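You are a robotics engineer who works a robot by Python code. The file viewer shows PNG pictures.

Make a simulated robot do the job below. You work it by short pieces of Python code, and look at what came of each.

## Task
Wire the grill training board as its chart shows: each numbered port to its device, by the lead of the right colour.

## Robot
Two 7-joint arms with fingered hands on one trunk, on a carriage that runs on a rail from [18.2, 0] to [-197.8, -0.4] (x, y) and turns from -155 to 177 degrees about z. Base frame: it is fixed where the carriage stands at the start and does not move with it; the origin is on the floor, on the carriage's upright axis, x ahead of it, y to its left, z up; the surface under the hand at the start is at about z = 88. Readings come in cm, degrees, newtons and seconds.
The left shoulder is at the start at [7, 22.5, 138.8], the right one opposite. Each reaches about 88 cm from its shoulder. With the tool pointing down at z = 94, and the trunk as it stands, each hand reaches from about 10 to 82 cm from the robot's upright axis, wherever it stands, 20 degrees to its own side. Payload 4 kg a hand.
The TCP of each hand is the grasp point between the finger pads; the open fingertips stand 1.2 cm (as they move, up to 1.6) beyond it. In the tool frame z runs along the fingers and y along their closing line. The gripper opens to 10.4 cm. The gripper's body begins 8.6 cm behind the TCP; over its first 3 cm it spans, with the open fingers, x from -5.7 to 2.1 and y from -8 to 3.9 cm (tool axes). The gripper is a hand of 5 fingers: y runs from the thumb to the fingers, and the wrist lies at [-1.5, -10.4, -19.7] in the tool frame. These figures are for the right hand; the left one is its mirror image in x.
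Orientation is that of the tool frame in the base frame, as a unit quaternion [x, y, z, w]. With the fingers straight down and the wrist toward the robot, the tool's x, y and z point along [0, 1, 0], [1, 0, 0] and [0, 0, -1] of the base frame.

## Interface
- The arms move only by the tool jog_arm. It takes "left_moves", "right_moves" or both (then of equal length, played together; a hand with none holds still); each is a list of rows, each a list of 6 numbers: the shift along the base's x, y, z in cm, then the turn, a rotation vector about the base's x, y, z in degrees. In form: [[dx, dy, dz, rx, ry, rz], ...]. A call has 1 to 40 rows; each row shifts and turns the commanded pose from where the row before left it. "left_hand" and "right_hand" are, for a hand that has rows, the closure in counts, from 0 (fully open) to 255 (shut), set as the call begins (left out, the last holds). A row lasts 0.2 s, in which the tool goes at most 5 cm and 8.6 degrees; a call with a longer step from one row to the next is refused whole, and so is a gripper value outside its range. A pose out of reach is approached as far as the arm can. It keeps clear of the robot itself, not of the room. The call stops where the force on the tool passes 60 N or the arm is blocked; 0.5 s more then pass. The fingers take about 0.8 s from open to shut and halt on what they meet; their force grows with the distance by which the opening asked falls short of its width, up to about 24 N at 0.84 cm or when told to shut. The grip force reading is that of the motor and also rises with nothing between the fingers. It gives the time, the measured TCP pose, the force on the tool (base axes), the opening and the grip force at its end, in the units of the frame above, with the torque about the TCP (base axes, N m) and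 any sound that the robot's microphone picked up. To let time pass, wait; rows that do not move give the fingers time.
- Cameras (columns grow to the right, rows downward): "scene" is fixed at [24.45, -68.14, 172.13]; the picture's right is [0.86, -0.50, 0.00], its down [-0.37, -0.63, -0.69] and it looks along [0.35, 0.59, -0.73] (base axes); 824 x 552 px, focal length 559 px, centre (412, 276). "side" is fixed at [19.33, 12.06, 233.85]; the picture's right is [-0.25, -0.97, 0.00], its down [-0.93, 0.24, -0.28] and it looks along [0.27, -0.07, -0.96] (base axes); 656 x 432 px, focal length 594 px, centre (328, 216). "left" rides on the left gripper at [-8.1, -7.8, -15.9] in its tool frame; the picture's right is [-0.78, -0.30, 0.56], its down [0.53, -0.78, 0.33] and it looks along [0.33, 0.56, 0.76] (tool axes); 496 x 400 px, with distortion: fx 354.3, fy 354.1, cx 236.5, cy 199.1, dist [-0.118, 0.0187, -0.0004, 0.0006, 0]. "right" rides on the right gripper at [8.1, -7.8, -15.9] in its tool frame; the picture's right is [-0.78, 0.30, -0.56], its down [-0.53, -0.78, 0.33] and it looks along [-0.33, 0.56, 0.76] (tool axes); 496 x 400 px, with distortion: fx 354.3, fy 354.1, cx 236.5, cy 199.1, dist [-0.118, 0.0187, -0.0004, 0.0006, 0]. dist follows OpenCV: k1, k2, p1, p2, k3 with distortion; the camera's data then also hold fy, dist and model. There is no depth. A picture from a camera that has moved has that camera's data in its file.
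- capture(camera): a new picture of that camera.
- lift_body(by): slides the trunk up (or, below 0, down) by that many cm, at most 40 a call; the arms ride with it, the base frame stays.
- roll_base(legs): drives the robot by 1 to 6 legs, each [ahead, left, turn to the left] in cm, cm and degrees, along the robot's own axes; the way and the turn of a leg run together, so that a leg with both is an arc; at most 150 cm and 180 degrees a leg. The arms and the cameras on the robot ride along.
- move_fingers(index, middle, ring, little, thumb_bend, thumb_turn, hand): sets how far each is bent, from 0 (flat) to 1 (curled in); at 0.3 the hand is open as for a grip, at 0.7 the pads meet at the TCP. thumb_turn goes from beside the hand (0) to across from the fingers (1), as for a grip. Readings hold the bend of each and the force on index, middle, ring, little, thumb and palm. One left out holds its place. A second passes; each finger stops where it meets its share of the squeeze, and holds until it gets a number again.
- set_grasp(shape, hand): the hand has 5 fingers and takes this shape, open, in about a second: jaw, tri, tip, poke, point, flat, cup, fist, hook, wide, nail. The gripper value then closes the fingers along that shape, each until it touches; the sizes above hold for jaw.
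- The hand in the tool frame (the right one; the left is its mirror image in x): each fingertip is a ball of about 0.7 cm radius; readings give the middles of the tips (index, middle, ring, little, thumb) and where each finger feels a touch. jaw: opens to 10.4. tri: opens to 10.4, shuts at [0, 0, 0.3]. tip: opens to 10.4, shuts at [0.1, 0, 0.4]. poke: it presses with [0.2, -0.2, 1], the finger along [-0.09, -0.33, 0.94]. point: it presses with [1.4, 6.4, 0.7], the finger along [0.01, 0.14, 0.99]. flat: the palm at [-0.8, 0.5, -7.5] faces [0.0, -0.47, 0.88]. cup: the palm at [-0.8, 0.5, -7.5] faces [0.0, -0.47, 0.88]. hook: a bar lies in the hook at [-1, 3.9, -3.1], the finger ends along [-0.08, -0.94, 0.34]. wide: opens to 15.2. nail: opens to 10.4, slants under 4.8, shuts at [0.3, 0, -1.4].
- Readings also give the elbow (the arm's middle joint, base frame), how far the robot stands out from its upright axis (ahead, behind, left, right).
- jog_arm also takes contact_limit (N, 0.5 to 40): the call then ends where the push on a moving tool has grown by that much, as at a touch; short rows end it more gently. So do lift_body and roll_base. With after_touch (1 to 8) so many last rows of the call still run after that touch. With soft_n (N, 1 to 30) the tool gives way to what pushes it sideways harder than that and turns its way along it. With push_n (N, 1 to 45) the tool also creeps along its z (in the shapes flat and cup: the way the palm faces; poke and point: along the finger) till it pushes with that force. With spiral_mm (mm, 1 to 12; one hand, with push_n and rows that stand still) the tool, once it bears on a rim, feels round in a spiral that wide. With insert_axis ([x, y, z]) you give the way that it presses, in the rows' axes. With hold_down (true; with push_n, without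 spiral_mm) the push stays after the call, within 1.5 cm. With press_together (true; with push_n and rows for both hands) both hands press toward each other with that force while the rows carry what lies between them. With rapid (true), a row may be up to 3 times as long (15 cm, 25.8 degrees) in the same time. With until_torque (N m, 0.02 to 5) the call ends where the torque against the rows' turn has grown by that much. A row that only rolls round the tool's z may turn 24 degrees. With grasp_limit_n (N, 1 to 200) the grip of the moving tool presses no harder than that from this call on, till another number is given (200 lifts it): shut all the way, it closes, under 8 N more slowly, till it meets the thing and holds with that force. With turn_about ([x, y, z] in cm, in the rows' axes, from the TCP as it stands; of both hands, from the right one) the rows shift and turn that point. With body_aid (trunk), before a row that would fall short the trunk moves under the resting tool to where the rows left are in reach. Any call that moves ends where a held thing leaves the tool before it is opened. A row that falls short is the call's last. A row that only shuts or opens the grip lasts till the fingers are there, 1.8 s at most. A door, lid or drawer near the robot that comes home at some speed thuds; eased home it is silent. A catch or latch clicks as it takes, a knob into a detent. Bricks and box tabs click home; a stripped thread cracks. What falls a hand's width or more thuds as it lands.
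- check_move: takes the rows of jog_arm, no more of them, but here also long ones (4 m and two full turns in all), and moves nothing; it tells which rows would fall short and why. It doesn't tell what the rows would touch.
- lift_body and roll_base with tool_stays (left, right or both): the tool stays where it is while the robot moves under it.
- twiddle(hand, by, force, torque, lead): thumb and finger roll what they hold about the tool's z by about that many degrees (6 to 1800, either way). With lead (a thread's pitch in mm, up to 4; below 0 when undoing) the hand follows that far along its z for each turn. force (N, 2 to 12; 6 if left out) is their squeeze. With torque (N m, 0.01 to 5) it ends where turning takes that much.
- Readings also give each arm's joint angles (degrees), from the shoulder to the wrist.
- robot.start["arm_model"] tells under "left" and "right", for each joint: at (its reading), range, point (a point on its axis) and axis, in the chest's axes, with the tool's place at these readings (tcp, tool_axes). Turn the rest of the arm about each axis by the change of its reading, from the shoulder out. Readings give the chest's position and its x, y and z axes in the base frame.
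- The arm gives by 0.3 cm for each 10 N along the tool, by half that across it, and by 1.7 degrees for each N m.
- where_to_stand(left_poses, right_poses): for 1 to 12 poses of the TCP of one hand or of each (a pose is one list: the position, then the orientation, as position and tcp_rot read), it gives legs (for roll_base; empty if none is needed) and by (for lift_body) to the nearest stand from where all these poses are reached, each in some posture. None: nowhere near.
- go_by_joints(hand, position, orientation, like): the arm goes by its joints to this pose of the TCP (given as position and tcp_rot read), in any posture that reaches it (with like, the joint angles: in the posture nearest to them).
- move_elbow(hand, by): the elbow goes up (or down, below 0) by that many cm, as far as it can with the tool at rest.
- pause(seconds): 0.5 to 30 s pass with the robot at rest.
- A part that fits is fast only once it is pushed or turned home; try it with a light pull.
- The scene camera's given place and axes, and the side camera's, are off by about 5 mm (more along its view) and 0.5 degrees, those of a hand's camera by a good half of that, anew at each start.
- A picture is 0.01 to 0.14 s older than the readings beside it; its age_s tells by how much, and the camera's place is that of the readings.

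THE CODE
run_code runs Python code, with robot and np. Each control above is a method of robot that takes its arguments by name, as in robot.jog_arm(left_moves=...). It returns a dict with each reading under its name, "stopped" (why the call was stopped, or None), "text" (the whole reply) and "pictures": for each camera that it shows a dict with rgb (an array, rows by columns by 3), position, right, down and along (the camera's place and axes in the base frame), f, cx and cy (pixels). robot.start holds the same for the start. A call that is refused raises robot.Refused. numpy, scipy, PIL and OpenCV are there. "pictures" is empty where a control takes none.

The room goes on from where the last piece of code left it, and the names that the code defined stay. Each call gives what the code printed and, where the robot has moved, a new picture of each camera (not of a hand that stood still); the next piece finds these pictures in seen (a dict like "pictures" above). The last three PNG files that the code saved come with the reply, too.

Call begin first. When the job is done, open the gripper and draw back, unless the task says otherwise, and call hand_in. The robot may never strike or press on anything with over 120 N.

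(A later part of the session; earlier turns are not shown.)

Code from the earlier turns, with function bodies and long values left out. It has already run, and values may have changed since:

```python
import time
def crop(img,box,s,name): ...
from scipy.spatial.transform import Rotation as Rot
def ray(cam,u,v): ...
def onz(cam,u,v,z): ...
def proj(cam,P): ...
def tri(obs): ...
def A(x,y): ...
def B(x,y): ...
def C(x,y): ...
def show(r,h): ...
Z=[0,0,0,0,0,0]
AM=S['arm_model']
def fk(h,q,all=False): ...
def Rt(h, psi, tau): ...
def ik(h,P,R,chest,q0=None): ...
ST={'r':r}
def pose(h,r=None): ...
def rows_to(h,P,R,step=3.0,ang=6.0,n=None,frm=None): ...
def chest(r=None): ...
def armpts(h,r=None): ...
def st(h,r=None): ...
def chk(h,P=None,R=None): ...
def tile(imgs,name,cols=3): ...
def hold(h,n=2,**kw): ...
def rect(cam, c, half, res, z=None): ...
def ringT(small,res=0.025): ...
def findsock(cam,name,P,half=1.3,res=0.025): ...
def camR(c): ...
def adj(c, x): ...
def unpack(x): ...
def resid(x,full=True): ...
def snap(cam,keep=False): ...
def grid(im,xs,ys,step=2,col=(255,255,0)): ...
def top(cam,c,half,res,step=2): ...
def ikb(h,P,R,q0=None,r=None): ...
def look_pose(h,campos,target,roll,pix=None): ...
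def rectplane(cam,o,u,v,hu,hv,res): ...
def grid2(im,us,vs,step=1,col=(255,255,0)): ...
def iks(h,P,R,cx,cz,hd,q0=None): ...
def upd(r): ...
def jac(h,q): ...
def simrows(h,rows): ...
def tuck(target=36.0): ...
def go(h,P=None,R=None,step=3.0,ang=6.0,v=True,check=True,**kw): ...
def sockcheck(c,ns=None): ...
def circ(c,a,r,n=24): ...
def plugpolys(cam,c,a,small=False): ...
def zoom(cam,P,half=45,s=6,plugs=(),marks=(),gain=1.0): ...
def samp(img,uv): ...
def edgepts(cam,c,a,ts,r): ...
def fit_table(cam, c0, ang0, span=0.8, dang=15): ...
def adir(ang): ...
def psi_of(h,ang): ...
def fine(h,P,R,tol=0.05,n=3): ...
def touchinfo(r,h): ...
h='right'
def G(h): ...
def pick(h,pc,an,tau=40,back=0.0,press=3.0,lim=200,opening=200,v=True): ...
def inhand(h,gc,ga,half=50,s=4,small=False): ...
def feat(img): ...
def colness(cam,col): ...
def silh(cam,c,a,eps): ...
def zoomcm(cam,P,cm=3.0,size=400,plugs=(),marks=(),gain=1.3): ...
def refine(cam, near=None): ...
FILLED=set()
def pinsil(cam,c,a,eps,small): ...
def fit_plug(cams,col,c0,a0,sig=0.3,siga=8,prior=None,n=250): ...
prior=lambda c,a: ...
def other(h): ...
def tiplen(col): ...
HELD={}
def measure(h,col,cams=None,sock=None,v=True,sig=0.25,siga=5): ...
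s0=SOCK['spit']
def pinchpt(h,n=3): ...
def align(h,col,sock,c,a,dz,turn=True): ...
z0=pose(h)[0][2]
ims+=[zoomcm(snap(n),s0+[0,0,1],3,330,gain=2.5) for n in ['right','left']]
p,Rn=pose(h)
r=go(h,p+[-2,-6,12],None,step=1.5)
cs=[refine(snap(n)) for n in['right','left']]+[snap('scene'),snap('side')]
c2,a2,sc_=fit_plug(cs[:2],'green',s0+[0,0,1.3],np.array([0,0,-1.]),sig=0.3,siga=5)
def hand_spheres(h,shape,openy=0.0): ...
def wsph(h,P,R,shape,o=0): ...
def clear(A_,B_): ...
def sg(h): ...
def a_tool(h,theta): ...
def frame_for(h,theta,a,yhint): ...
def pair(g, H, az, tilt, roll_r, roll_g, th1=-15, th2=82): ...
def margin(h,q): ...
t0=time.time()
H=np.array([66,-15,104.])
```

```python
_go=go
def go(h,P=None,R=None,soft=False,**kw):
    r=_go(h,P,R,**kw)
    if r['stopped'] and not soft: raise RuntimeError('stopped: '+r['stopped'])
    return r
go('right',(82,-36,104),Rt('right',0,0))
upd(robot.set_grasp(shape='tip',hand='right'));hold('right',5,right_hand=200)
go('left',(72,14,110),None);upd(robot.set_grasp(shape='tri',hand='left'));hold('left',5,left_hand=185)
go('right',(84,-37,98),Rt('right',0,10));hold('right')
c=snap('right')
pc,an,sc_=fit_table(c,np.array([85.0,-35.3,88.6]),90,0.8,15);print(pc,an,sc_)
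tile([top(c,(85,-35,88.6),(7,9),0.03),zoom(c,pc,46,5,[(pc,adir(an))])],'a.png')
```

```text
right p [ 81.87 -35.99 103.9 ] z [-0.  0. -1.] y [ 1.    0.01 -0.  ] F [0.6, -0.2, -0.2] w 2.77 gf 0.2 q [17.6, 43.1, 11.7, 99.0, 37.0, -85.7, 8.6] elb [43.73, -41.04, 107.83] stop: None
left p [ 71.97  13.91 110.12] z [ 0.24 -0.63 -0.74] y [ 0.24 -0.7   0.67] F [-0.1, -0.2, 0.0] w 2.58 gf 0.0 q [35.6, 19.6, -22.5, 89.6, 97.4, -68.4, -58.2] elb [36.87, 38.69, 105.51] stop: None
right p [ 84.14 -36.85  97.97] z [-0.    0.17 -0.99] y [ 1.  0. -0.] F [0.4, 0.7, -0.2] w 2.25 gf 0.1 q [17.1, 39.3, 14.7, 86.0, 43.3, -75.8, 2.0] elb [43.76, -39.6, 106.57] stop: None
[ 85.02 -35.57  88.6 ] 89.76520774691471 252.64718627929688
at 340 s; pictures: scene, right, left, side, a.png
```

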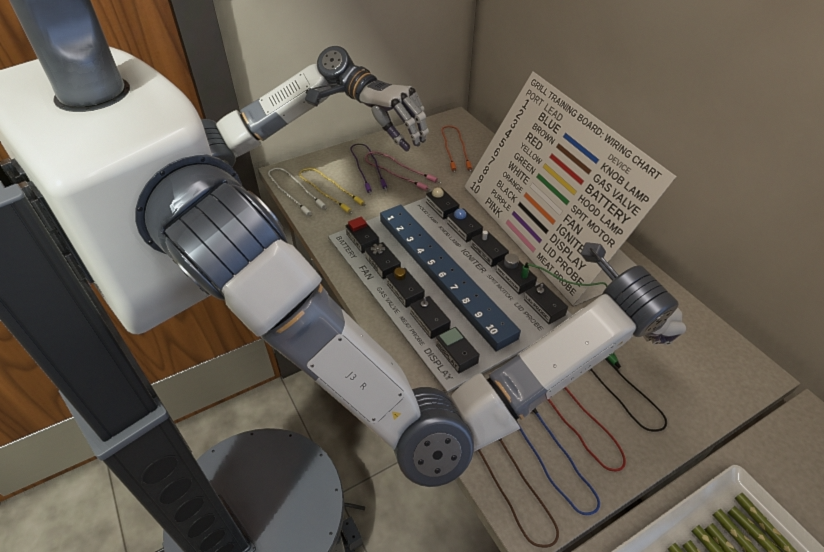

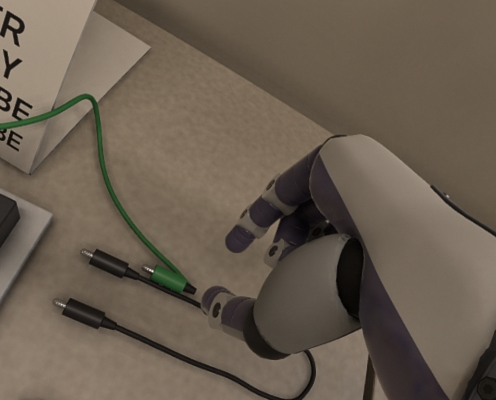

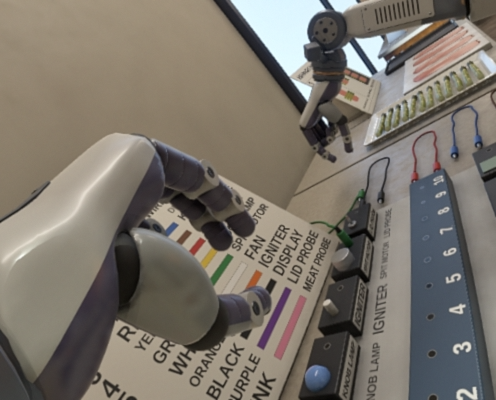

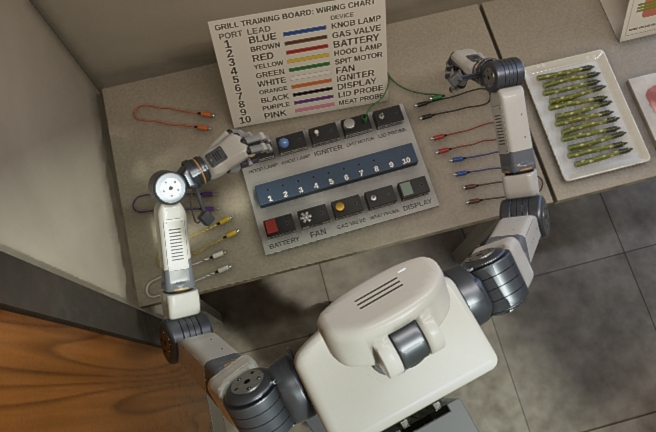

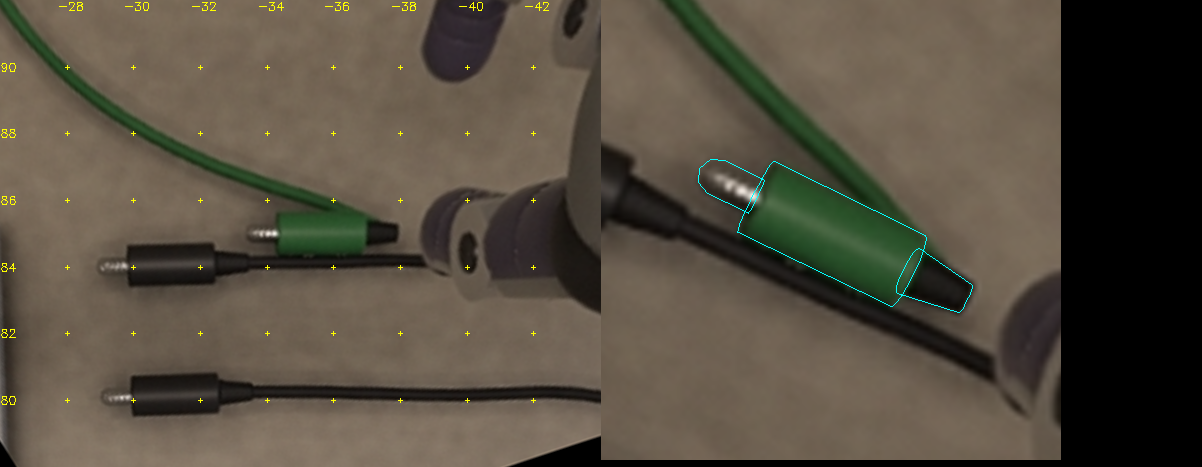

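```python
def G(h): return np.array([0.0,-0.1,0.6])
def pick(h,pc,an,tau=-15,fwd=0.9,press=2.0,lim=6,opening=200,v=True):
    R=Rt(h,psi_of(h,an),tau);a=adir(an);P=pc+a*fwd-R@G(h)
    go(h,P+[0,0,2.5],R,step=2,v=False,**{h+'_hand':opening});fine(h,P+[0,0,0.9],R)
    r=upd(robot.jog_arm(**{h+'_moves':[[0,0,-0.45,0,0,0],Z,Z]}))
    for k in range(12):
        if r[h+'_mean force'][2]>press: break
        r=upd(robot.jog_arm(**{h+'_moves':[[0,0,-0.09,0,0,0],Z,Z,Z]}))
    p,Rn=pose(h)
    if v: print('down at',p,'err',(p-P),touchinfo(r,h))
    r=upd(robot.jog_arm(**{h+'_moves':[Z]*7,h+'_hand':255},grasp_limit_n=lim))
    p,Rn=pose(h)
    if v: print('shut',r[h+'_grip_width'],r[h+'_grip_force'],touchinfo(r,h))
    gc=Rn.T@(pc-p);gc[1]=-0.15;HELD[h]=(gc,Rn.T@a)
    r=upd(robot.jog_arm(**{h+'_moves':[[0,0,0.5,0,0,0]]*4+[Z]*2}))
    if v: print('lifted',r[h+'_grip_width'],r[h+'_grip_force'],touchinfo(r,h),HELD[h])
    return r
h='right'
go(h,(85,-35,95),Rt(h,0,-15),v=False)
r=pick(h,pc,an)
c_,a_,tip,ims=measure(h,'green',['right','left']);tile(ims,'a.png')
```

```text
down at [ 84.95 -34.46  89.3 ] err [-0.17  0.05  0.12] {'right_mean force': [-0.26, -0.03, 2.06], 'right_finger forces': [1.2, 0.0, 0.1, 0.0, 0.0, 0.0], 'right_touch': [[0.34, 2.01, 1.29], None, None, None, None]}
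shut 0.15 6.2 {'right_mean force': [0.14, -0.01, 3.5], 'right_finger forces': [8.0, 0.1, 0.0, 0.1, 7.1, 0.0], 'right_touch': [[0.01, 0.76, 0.77], None, None, None, [0.01, -0.43, 0.5]]}
lifted 0.16 6.2 {'right_mean force': [-0.02, -0.18, -0.51], 'right_finger forces': [7.2, 0.1, 0.0, 0.1, 7.5, 0.0], 'right_touch': [[0.09, 0.79, 0.66], None, None, None, [0.0, -0.38, 0.5]]} (array([-0.82, -0.15,  0.98]), array([ 0.97, -0.01, -0.26]))
meas tip [ 84.99 -33.23  90.51] axis [ 0.04  1.   -0.02]  [[7.3, 6.1, 0.2], [0.8, 7.5, 1.5]] nref [0, 8] tool [-0.82 -0.04  0.69] [ 0.97  0.03 -0.23] gf 6.3
at 357 s; pictures: scene, right, side, a.png
```

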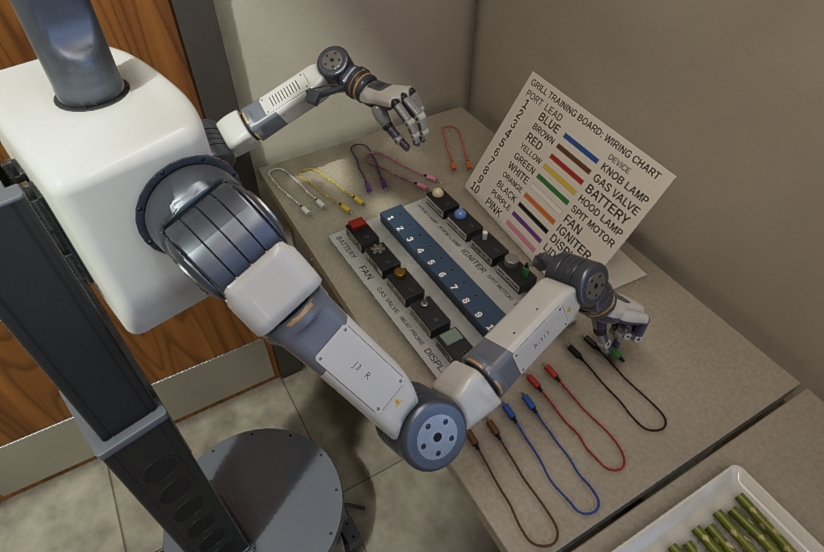

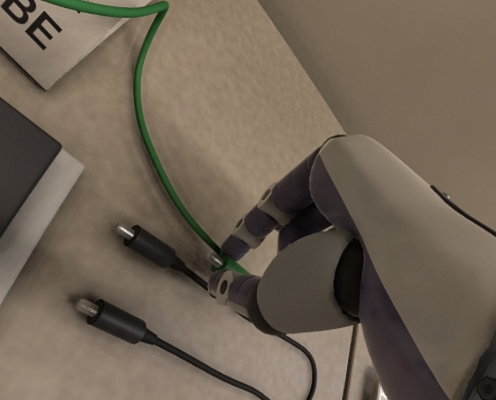

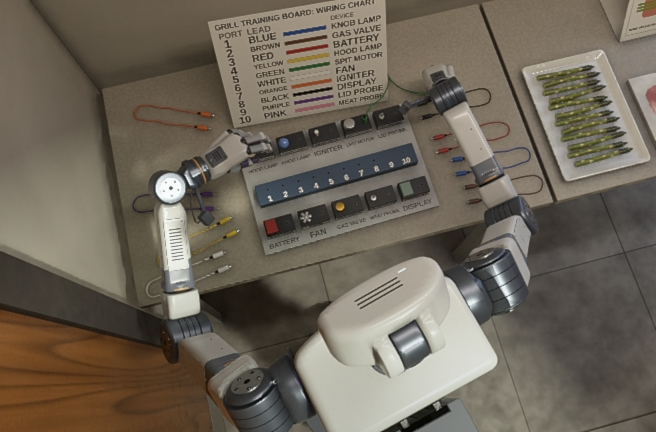

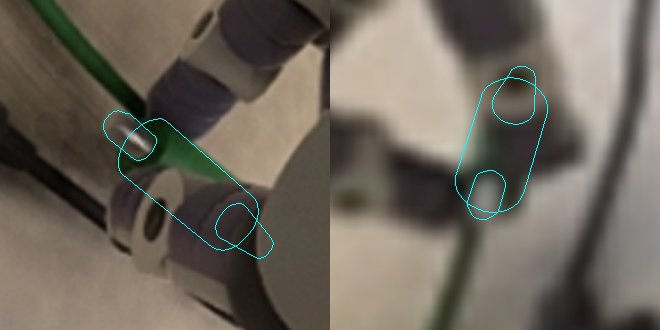

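```python
r=hold(h,3);print(r['right_fingertips'],r['right_touch'],r['right_grip_width'])
p,Rn=pose(h)
tile([zoomcm(snap(n),p+[0,-0.8,-0.6],3.5,500,gain=1.6) for n in['right','left','scene']],'a.png')
```

```text
[[0.11, 1.24, 0.54], [-0.78, -0.18, -5.89], [-2.57, -0.56, -6.47], [-3.68, -0.47, -7.12], [-0.08, -0.92, 0.27]] [[0.02, 0.81, 0.66], None, None, None, [-0.04, -0.44, 0.45]] 0.16
at 358 s; pictures: scene, side, a.png
```

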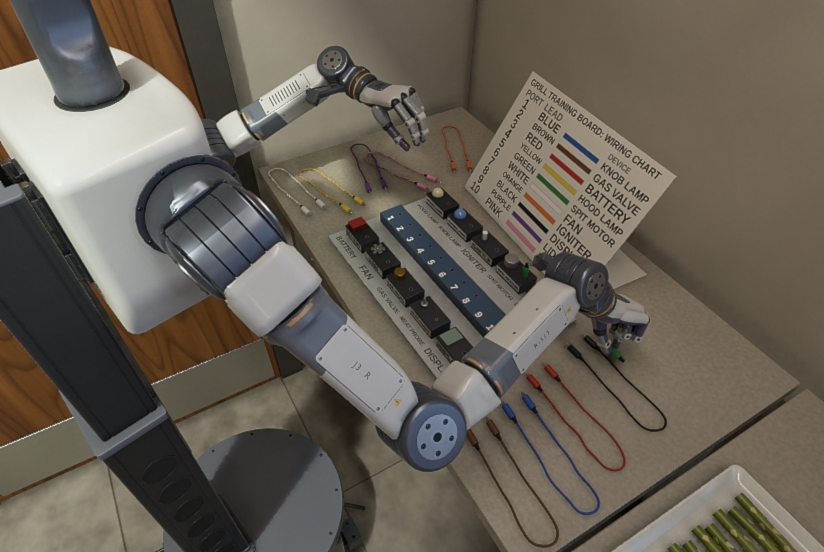

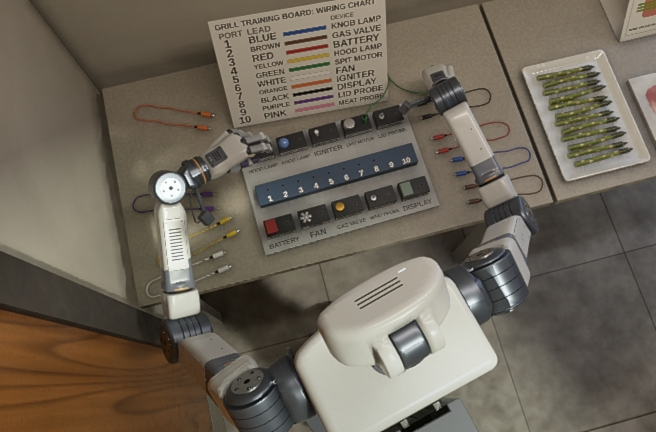

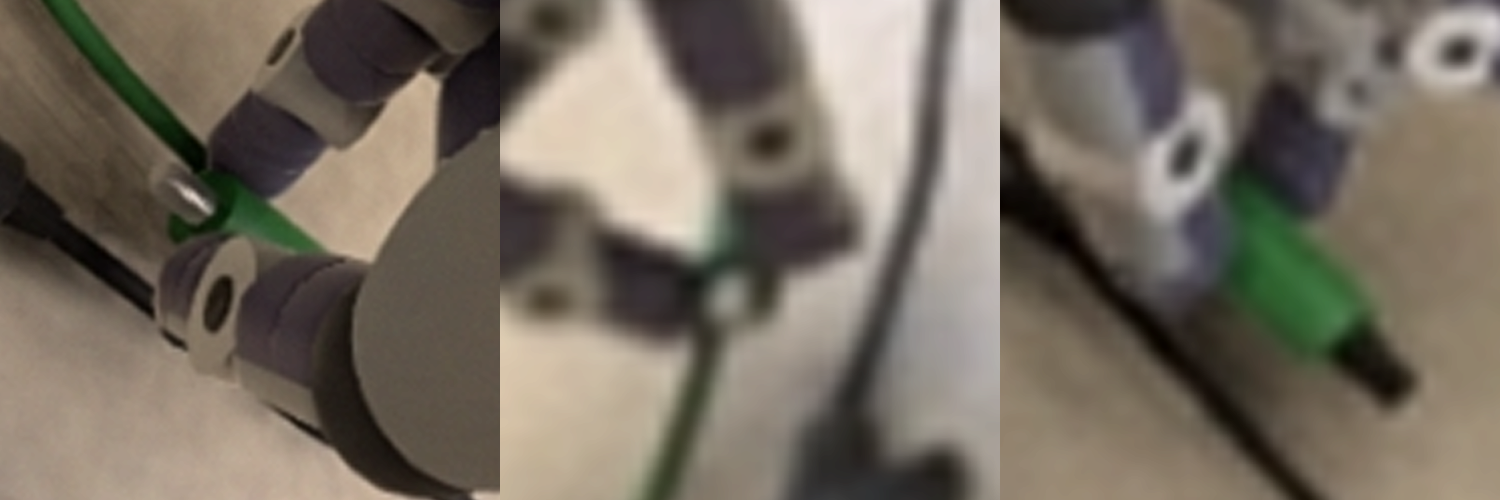

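```python
QG=[26,55,-50,125,35,-46,-60];QR=[45,10,-55,72,100,-61,-15]
for hd,cz in [(0,131),(-12,131)]:
  for H in [np.array([70,-24,103.]),np.array([72,-12,106.])]:
    for az,tilt,rr,rg_ in [(-135,55,0,30),(-135,55,0,55),(-120,55,0,45)]:
        a,Pg,Rg,Pr,Rr=pair('right',H,az,tilt,rr,rg_)
        A_,B_=wsph('right',Pg,Rg,'tip'),wsph('left',Pr,Rr,'tri',0.8)
        print(hd,H,az,tilt,rr,rg_,'clr %.2f lowR %.1f'%(clear(A_,B_),(A_[0][:,2]-A_[1]).min()),'R',*iks('right',Pg,Rg,17.6,cz,hd,QG)[:3],'L',*iks('left',Pr,Rr,17.6,cz,hd,QR)[:3])
```

```text
0 [ 70. -24. 103.] -135 55 0 30 clr 0.44 lowR 101.3 R [  27.   71.  -41.  119.   86.  -43. -114.] 0.0 [ 31.6  -54.16 120.58] L [ 62.   0. -70.  62.  94. -47.  13.] 0.0 [ 54.88  20.66 115.52]
0 [ 70. -24. 103.] -135 55 0 55 clr 0.68 lowR 100.0 R [ 31.  68. -55. 131.  26. -49. -68.] 0.0 [ 33.07 -53.35 119.31] L [ 62.   0. -70.  62.  94. -47.  13.] 0.0 [ 54.88  20.66 115.52]
0 [ 70. -24. 103.] -120 55 0 45 clr 0.57 lowR 100.7 R [  40.   76.  -59.  121.   80.  -34. -119.] 0.0 [ 31.91 -54.99 123.86] L [ 61.   6. -75.  77.  70. -37.  48.] 0.0 [ 54.61  24.   114.97]
0 [ 72. -12. 106.] -135 55 0 30 clr 0.44 lowR 104.3 R [ 53.  56. -63. 121.  66. -48. -85.] 0.0 [ 41.49 -49.65 119.26] L [ 58.  14. -59.  74.  95. -59.  11.] 0.0 [ 53.54  29.33 114.4 ]
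0 [ 72. -12. 106.] -135 55 0 55 clr 0.68 lowR 103.0 R [ 52.  47. -72. 129.  23. -69. -58.] 0.0 [ 44.52 -45.95 116.39] L [ 58.  14. -59.  74.  95. -59.  11.] 0.0 [ 53.54  29.33 114.4 ]
0 [ 72. -12. 106.] -120 55 0 45 clr 0.57 lowR 103.7 R [ 54.  57. -67. 123.  58. -47. -91.] 0.0 [ 41.28 -49.98 119.73] L [ 56.  21. -62.  88.  78. -47.  37.] 0.0 [ 52.14  32.77 113.79]
-12 [ 70. -24. 103.] -135 55 0 30 clr 0.44 lowR 101.3 R [  47.   53.  -57.  110.   85.  -50. -116.] 0.0 [ 30.51 -52.62 117.05] L [ 55.  16. -61.  78.  84. -48.  24.] 0.0 [ 57.86  22.45 112.81]
-12 [ 70. -24. 103.] -135 55 0 55 clr 0.68 lowR 100.0 R [ 46.  51. -66. 123.  32. -52. -78.] 0.0 [ 30.89 -51.77 115.67] L [ 55.  16. -61.  78.  84. -48.  24.] 0.0 [ 57.86  22.45 112.81]
-12 [ 70. -24. 103.] -120 55 0 45 clr 0.57 lowR 100.7 R [  52.   57.  -67.  112.   80.  -42. -123.] 0.0 [ 30.2  -53.7  119.28] L [ 53.  20. -65.  90.  59. -42.  56.] 0.0 [ 57.21  24.94 112.23]
-12 [ 72. -12. 106.] -135 55 0 30 clr 0.44 lowR 104.3 R [ 60.  39. -70. 111.  69. -51. -92.] 0.0 [ 39.4  -47.92 117.7 ] L [ 50.  30. -49.  88.  90. -58.  18.] 0.0 [ 55.8   30.97 112.56]
-12 [ 72. -12. 106.] -135 55 0 55 clr 0.68 lowR 103.0 R [ 57.  32. -76. 120.  26. -66. -65.] 0.0 [ 41.31 -44.65 115.28] L [ 50.  30. -49.  88.  90. -58.  18.] 0.0 [ 55.8   30.97 112.56]
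-12 [ 72. -12. 106.] -120 55 0 45 clr 0.57 lowR 103.7 R [ 61.  40. -74. 114.  62. -49. -98.] 0.0 [ 39.16 -48.48 118.41] L [ 48.  36. -53. 100.  73. -47.  44.] 0.0 [ 54.54  34.2  112.89]
at 358 s; pictures: none, as the robot has not moved
```

```python
def stand(hd=None,cz=None,cx=None,stay='both'):
    x,y,h0=ST['r']['robot x, y, heading']
    if hd is not None and abs(hd-h0)>1:
        r=upd(robot.roll_base(legs=[[0,0,float(hd-h0)]],tool_stays=stay))
    if cz is not None and abs(cz-chest()[0][2])>0.8:
        r=upd(robot.lift_body(by=float(cz-chest()[0][2]),tool_stays=stay))
    r=ST['r'];print('stand',r['robot x, y, heading'],r['chest position'],'elbows',r['left_elbow'],r['right_elbow'])
def held_ok(h):
    r=hold(h,1);t=r.get(h+'_touch');print(h,'gf',r[h+'_grip_force'],'touch',t)
    if not t or t[4] is None: raise RuntimeError('lost')
go(h,(84,-35,94),None,step=1,v=False)
stand(hd=0,cz=133);held_ok(h)
H=np.array([71,-22,103.]);a,Pg,Rg,Pr,Rr=pair('right',H,-135,55,0,45)
go(h,(82,-35,94),Rt(h,50,-25),step=1.5,ang=5);held_ok(h)
go(h,(79,-34,96),Rt(h,100,-40),step=1.5,ang=5);held_ok(h)
p,Rn=pose(h);tile([zoomcm(snap(n),p,5,450,[(p+Rn@HELD[h][0],Rn@HELD[h][1])],gain=1.5) for n in['right','left','scene']],'a.png')
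print(Rg,Rt(h,100,-40))
```

```text
stand [17.39, 0.51, -0.4] [17.65, -0.02, 133.09] elbows [36.69, 40.07, 106.31] [42.58, -35.58, 107.24]
right gf 6.0 touch [[0.1, 0.8, 0.6], None, None, None, [0.07, -0.47, 0.42]]
right p [ 82.03 -35.06  93.88] z [ 0.33 -0.28 -0.9 ] y [0.65 0.76 0.  ] F [-0.5, -0.3, 0.5] w 0.17 gf 6.5 q [27.1, 39.7, -22.1, 82.4, 52.1, -53.3, -48.5] elb [38.24, -43.69, 110.09] stop: None
right gf 5.7 touch [[0.04, 0.81, 0.63], None, None, None, [-0.07, -0.46, 0.62]]
right p [ 78.94 -34.1   96.17] z [ 0.63  0.11 -0.76] y [-0.18  0.98 -0.  ] F [0.6, 0.0, -0.3] w 0.17 gf 6.0 q [26.8, 44.8, -18.7, 74.9, 94.4, -67.1, -120.9] elb [37.46, -46.3, 111.76] stop: None
right gf 5.5 touch [[0.09, 0.86, 0.55], None, None, None, [-0.06, -0.42, 0.57]]
[[-0.36 -0.21  0.91]
 [-0.61  0.79 -0.06]
 [-0.7  -0.58 -0.41]] [[-0.75 -0.17  0.63]
 [-0.13  0.98  0.11]
 [-0.64  0.   -0.77]]
at 369 s; pictures: scene, right, side, a.png
```

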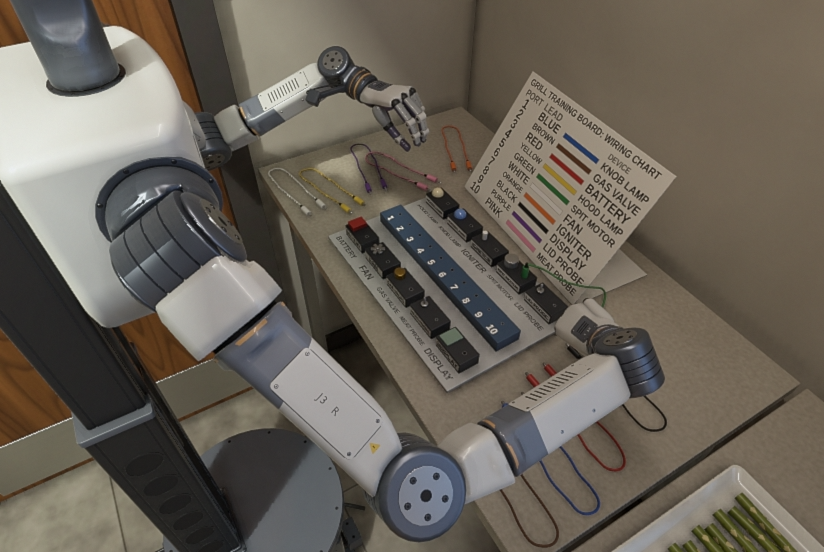

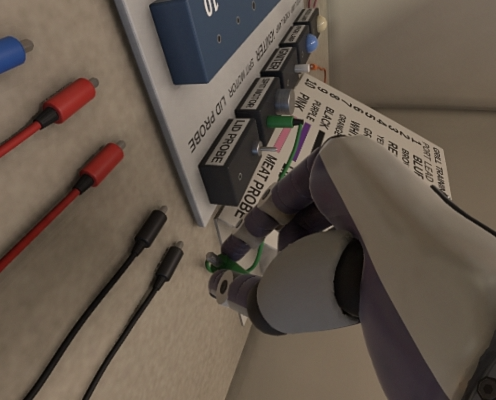

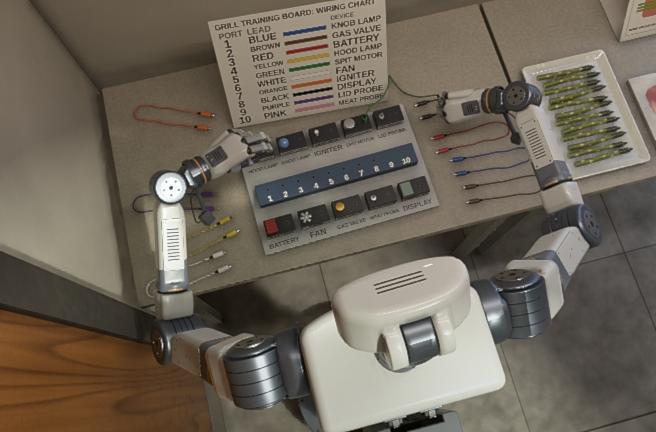

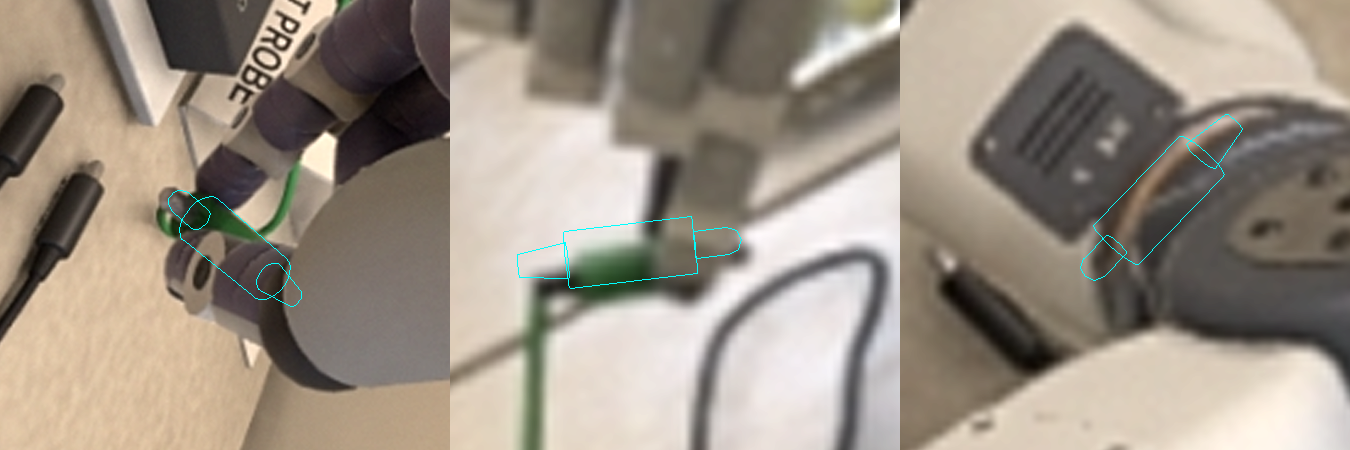

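```python
r=hold(h,2,right_hand=255,grasp_limit_n=3.5);print(r['right_grip_force'],touchinfo(r,h),r['right_fingertips'])
c_,a_,tip,ims=measure(h,'green',['right','left'],sig=0.5,siga=12);tile(ims,'a.png');print(touchinfo(ST['r'],h))
```

```text
3.6 {'right_mean force': [-0.08, -0.16, -0.1], 'right_finger forces': [5.0, 0.0, 0.1, 0.0, 5.5, 0.0], 'right_touch': [[0.09, 0.62, 0.66], None, None, None, [0.02, -0.43, 0.62]]} [[0.11, 1.24, 0.54], [-0.79, -0.3, -5.61], [-2.53, -0.62, -6.36], [-3.68, -0.6, -6.96], [0.03, -0.92, 0.37]]
meas tip [ 78.04 -34.1   94.86] axis [-0.9  -0.14 -0.41]  [[6.8, 7.3, 0.4], [5.6, 7.8, 2.5]] nref [3, 6] tool [-0.67  0.13  1.02] [ 0.96  0.02 -0.27] gf 4.0
{'right_mean force': [0.13, 0.27, -0.68], 'right_finger forces': [4.8, 0.0, 0.1, 0.0, 4.8, 0.1], 'right_touch': [[0.09, 0.79, 0.61], None, None, None, [-0.01, -0.3, 0.43]]}
at 371 s; pictures: scene, side, a.png
```

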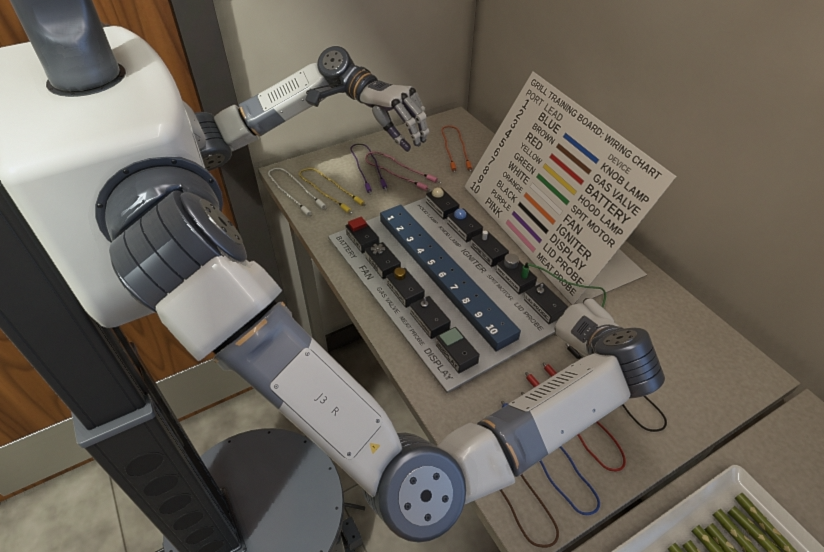

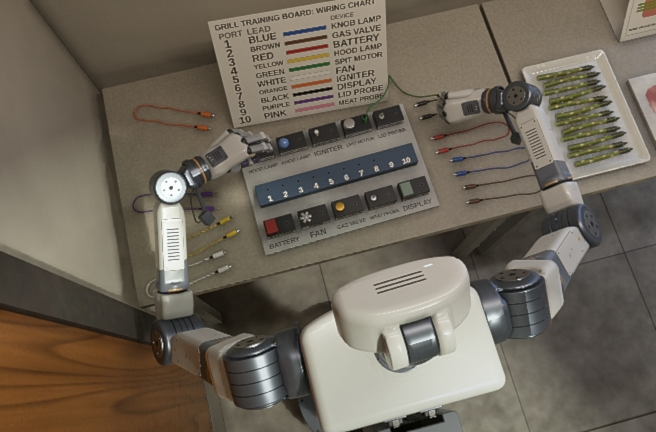

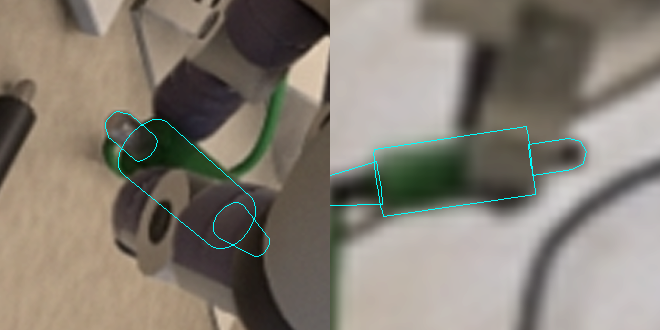

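```python
stand(hd=-9)
def present(g,H,az=-135,tilt=55,roll_g=45,roll_r=0,th2=82):
    a,_,Rg,_,Rr=pair(g,H,az,tilt,roll_r,roll_g,th2=th2)
    gc,ga=HELD[g];a0=Rg@ga;ax=np.cross(a0,a);Rg=Rot.from_rotvec(ax).as_matrix()@Rg
    return a,H-Rg@gc,Rg,Rr
GT=np.array([0,0.1,0.3])
def recv_pose(rc,c,a,Rr,back=0.0,th2=82,rear=0.7):
    R=frame_for(rc,th2,a,Rr[:,1]);return c-(rear+back)*a-R@GT,R
H=np.array([70,-27,100.]);a,Pg,Rg,Rr=present('right',H)
go('right',Pg,Rg,step=1.5,ang=5);held_ok('right')
P,R=recv_pose('left',H,a,Rr,back=7)
go('left',P+[0,4,3],R);go('left',P,R)
c_,a_,tip,ims=measure('right','green',['right','left','side'],sig=0.4,siga=12);tile(ims,'a.png');print(c_-H,a_,a)
```

```text
stand [17.27, -0.09, -9.1] [17.63, -0.01, 133.09] elbows [37.02, 40.93, 106.91] [37.48, -44.27, 111.51]
right p [ 68.85 -27.5  100.06] z [ 0.91 -0.04 -0.4 ] y [-0.22  0.77 -0.59] F [0.3, -0.7, -0.7] w 0.08 gf 3.5 q [16.4, 47.8, -30.4, 116.0, 54.4, -53.2, -114.0] elb [25.66, -49.03, 110.63] stop: None
right gf 3.3 touch [[0.15, 0.74, 0.58], None, None, None, [-0.06, -0.38, 0.66]]
left p [ 74.29 -18.22 107.61] z [-0.52 -0.52 -0.68] y [ 0.7  -0.71  0.  ] F [-0.1, 0.5, 1.0] w 2.78 gf 0.0 q [49.0, 8.0, -39.1, 71.5, 75.9, -66.6, 12.4] elb [54.59, 20.64, 111.98] stop: None
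left p [ 74.75 -22.29 104.5 ] z [-0.52 -0.52 -0.68] y [ 0.71 -0.7  -0.  ] F [0.1, 0.2, 0.1] w 2.78 gf 0.1 q [49.6, 2.1, -40.6, 62.5, 74.2, -62.2, 8.6] elb [54.56, 17.21, 112.48] stop: None
meas tip [ 68.74 -28.49  98.5 ] axis [-0.51 -0.61 -0.61]  [[7.3, 6.9, 0.2], [14.5, 5.0, 0.1], [13.3, 7.5, 3.1]] nref [9, 0, None] tool [-0.38 -0.05  1.14] [ 0.98  0.   -0.19] gf 3.8
[-0.12 -0.12 -0.13] [-0.51 -0.61 -0.61] [-0.58 -0.58 -0.57]
at 381 s; pictures: scene, right, left, side, a.png
```

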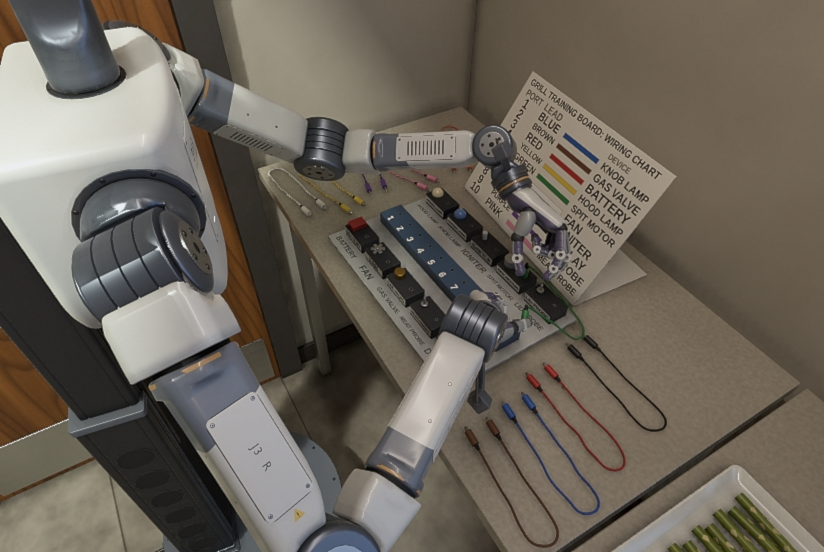

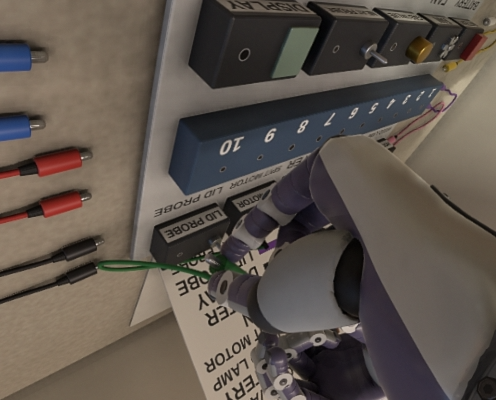

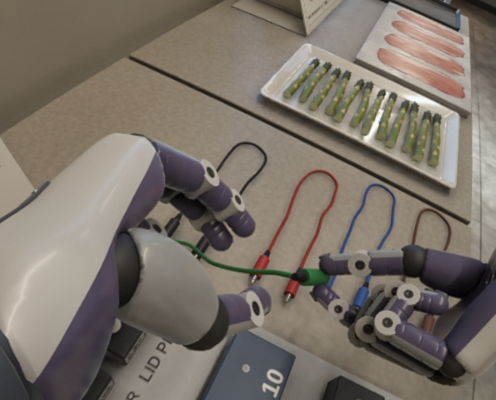

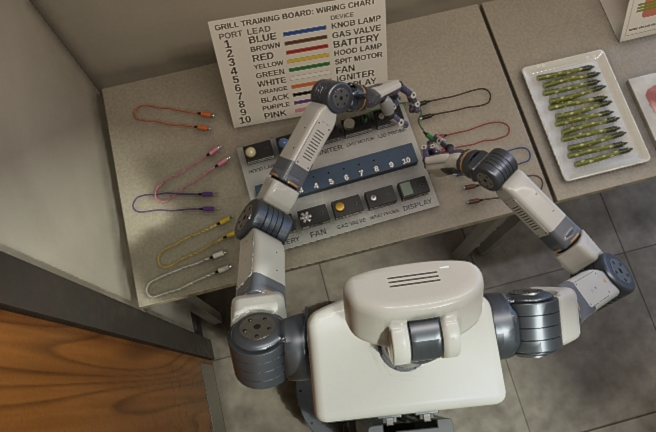

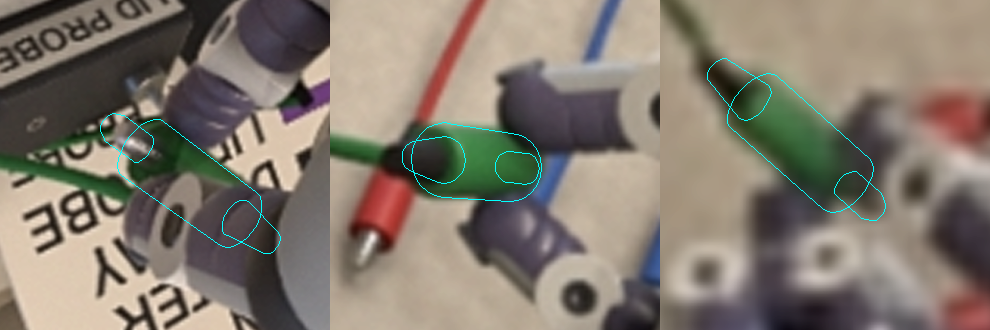

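```python
c_,a_,tip,ims=measure('right','green',['left','side','scene'],sig=0.4,siga=12);print(c_-H,a_,a)
p,Rn=pose('right');ims.append(zoomcm(snap('right'),c_+0.7*a_,3,330,[(c_,a_)]));tile(ims,'a.png',4)
```

```text
meas tip [ 68.84 -28.44  98.63] axis [-0.48 -0.62 -0.62]  [[16.3, 4.9, 0.2], [14.0, 8.0, 3.2], [9.1, 1.5, 2.5]] nref [0, None, None] tool [-0.56 -0.09  1.11] [ 0.99 -0.01 -0.16] gf 2.9
[-0.08 -0.04  0.02] [-0.48 -0.62 -0.62] [-0.58 -0.58 -0.57]
at 382 s; pictures: scene, side, a.png
```

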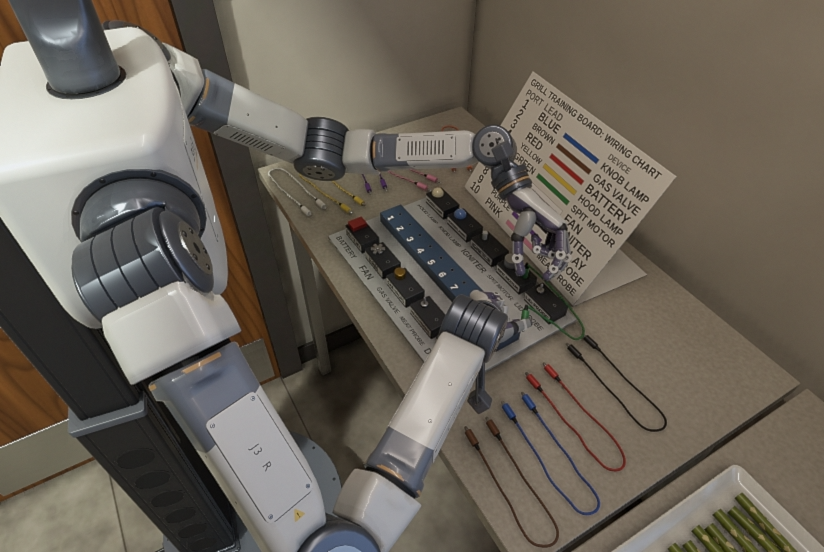

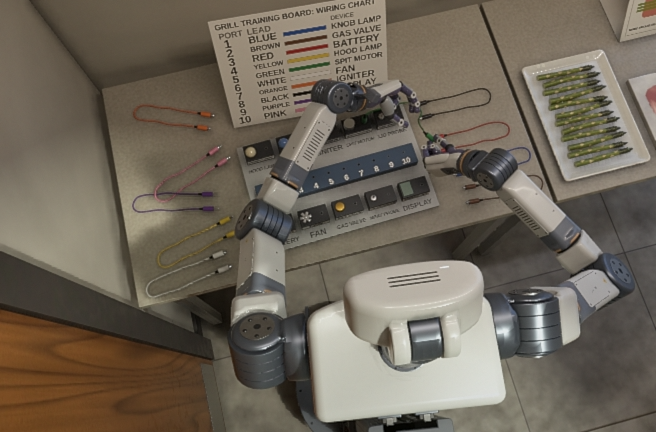

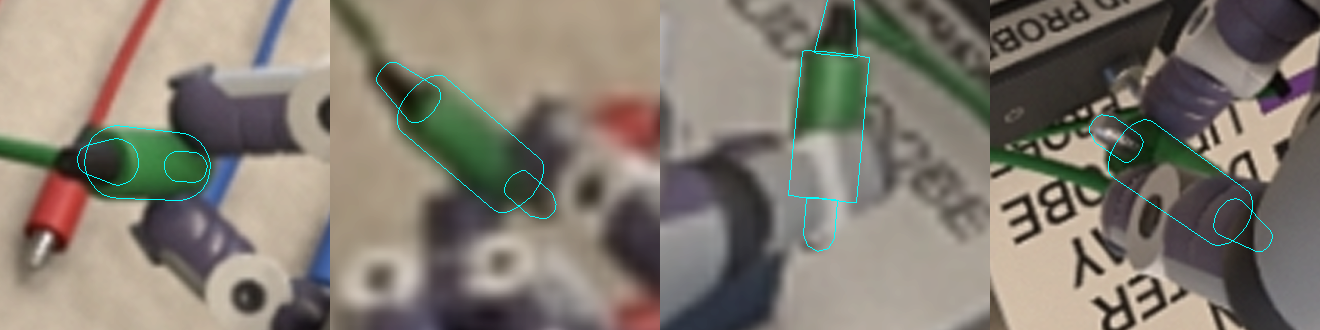

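```python
def rolled(Rr,a,deg): return Rot.from_rotvec(a*np.radians(deg)).as_matrix()@Rr
def best_roll(g,c,a,Rr,rear=0.8,rolls=(-30,-15,0,15,30),v=True):
    rc=other(g);A_=wsph(g,*pose(g),'tip');out=[]
    for d in rolls:
        P,R=recv_pose(rc,c,a,rolled(Rr,a,d),rear=rear)
        cl=min(clear(A_,wsph(rc,P,R,'tri',o)) for o in(-0.1,0.4,0.9));out.append((round(cl,2),d))
    if v: print(out)
    return out
best_roll('right',c_,a_,Rr,rolls=range(-60,61,15))
P,R=recv_pose('left',c_,a_,Rr,back=2.5,rear=0.8);go('left',P,R,step=1.5);fine('left',P,R)
c_,a_,tip,ims=measure('right','green',['left','side','scene'],sig=0.2,siga=5);tile(ims,'a.png',4);print(c_-H)
```

```text
[(np.float64(0.1), -60), (np.float64(0.25), -45), (np.float64(0.33), -30), (np.float64(0.15), -15), (np.float64(-0.01), 0), (np.float64(-0.14), 15), (np.float64(-0.2), 30), (np.float64(-0.18), 45), (np.float64(-0.11), 60)]
left p [ 71.61 -24.85 102.35] z [-0.42 -0.55 -0.72] y [ 0.76 -0.65  0.06] F [-0.2, 0.2, -0.2] w 2.78 gf 0.0 q [43.4, 2.3, -44.6, 72.5, 62.8, -54.5, 17.7] elb [52.21, 17.56, 109.35] stop: None
meas tip [ 68.71 -28.38  98.8 ] axis [-0.54 -0.63 -0.55]  [[12.7, 7.0, 1.7], [13.7, 6.8, 3.3], [9.4, 1.1, 1.8]] nref [0, None, None] tool [-0.63 -0.03  1.1 ] [ 0.97 -0.04 -0.25] gf 3.4
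[-0.07  0.05  0.04]
at 385 s; pictures: scene, left, side, a.png
```

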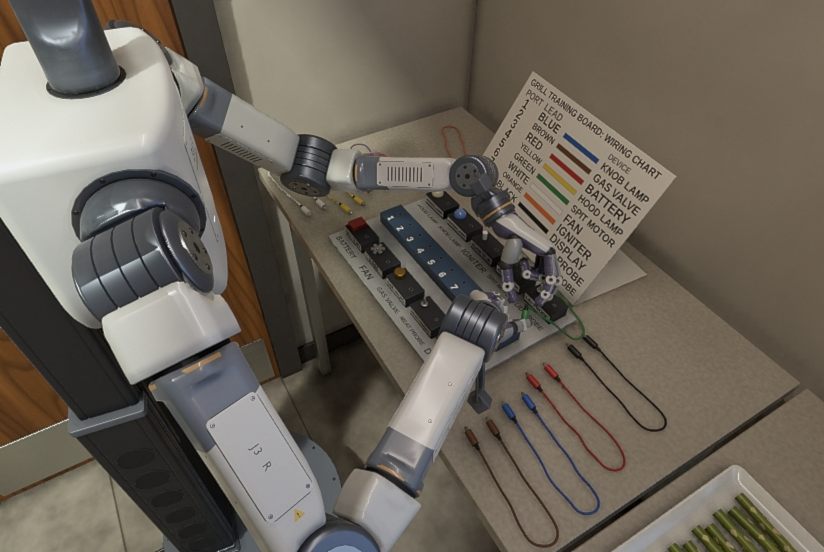

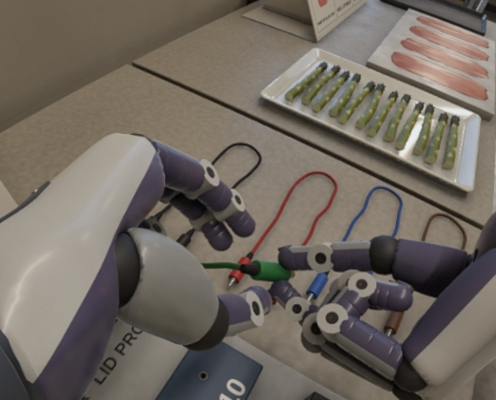

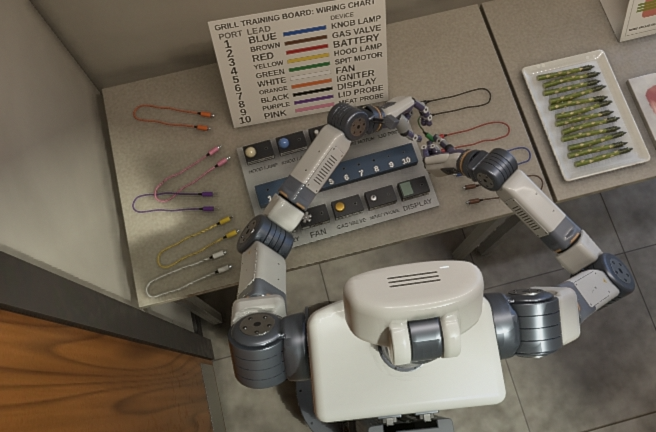

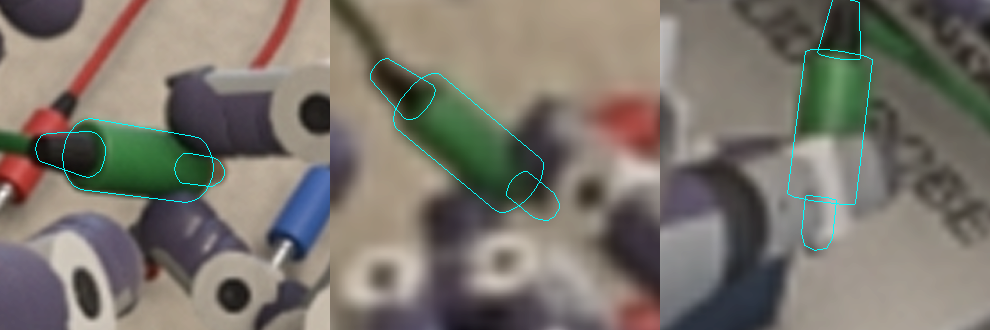

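```python
Rr2=rolled(Rr,a_,-30)
P,R=recv_pose('left',c_,a_,Rr2,back=2.5,rear=0.75);go('left',P,R,step=1.5)
P,R=recv_pose('left',c_,a_,Rr2,rear=0.75);go('left',P,R,step=0.6);fine('left',P,R);print(touchinfo(ST['r'],'left'),touchinfo(ST['r'],'right'))
ims=[zoomcm(snap('left'),c_,3.5,400,[(c_,a_)])]
r=hold('left',7,left_hand=255,grasp_limit_n=7);print(r['left_grip_force'],touchinfo(r,'left'),touchinfo(r,'right'),r['right_grip_force'])
ims.append(zoomcm(snap('left'),c_,3.5,400,[(c_,a_)]))
p,Rn=pose('left');HELD['left']=(Rn.T@(c_-p),Rn.T@a_);print(HELD['left'])
tile(ims,'a.png')
```

```text
left p [ 71.79 -24.8  101.9 ] z [-0.55 -0.53 -0.65] y [ 0.84 -0.38 -0.39] F [0.4, -0.2, 0.8] w 2.78 gf 0.1 q [48.3, -1.4, -44.8, 67.9, 54.0, -69.5, 50.1] elb [53.94, 15.01, 111.57] stop: None
left p [ 70.35 -26.12 100.9 ] z [-0.54 -0.54 -0.64] y [ 0.84 -0.38 -0.38] F [0.2, 0.2, 0.1] w 2.78 gf 0.1 q [48.9, -0.7, -50.5, 68.1, 56.1, -64.9, 52.9] elb [53.65, 15.41, 111.49] stop: None
{'left_finger forces': [0.0, 0.0, 0.1, 0.0, 0.1, 0.0]} {'right_finger forces': [4.5, 0.0, 0.0, 0.0, 4.4, 0.1], 'right_touch': [[0.16, 0.86, 0.68], None, None, None, [0.02, -0.34, 0.59]]}
5.1 {'left_mean force': [1.35, 0.49, -0.17], 'left_finger forces': [3.9, 1.3, 0.0, 0.0, 4.7, 0.0], 'left_touch': [[-0.61, 0.38, 0.56], [0.56, 0.65, 0.55], None, None, [0.16, -0.48, 0.35]]} {'right_mean force': [-1.21, -0.43, 0.43], 'right_finger forces': [4.4, 0.0, 0.0, 0.0, 6.0, 0.0], 'right_touch': [[0.05, 0.79, 0.67], None, None, None, [-0.05, -0.41, 0.69]]} 3.2
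(array([ 0.01, -0.02,  1.14]), array([-0.13, -0.  ,  0.99]))
at 393 s; pictures: scene, left, side, a.png
```

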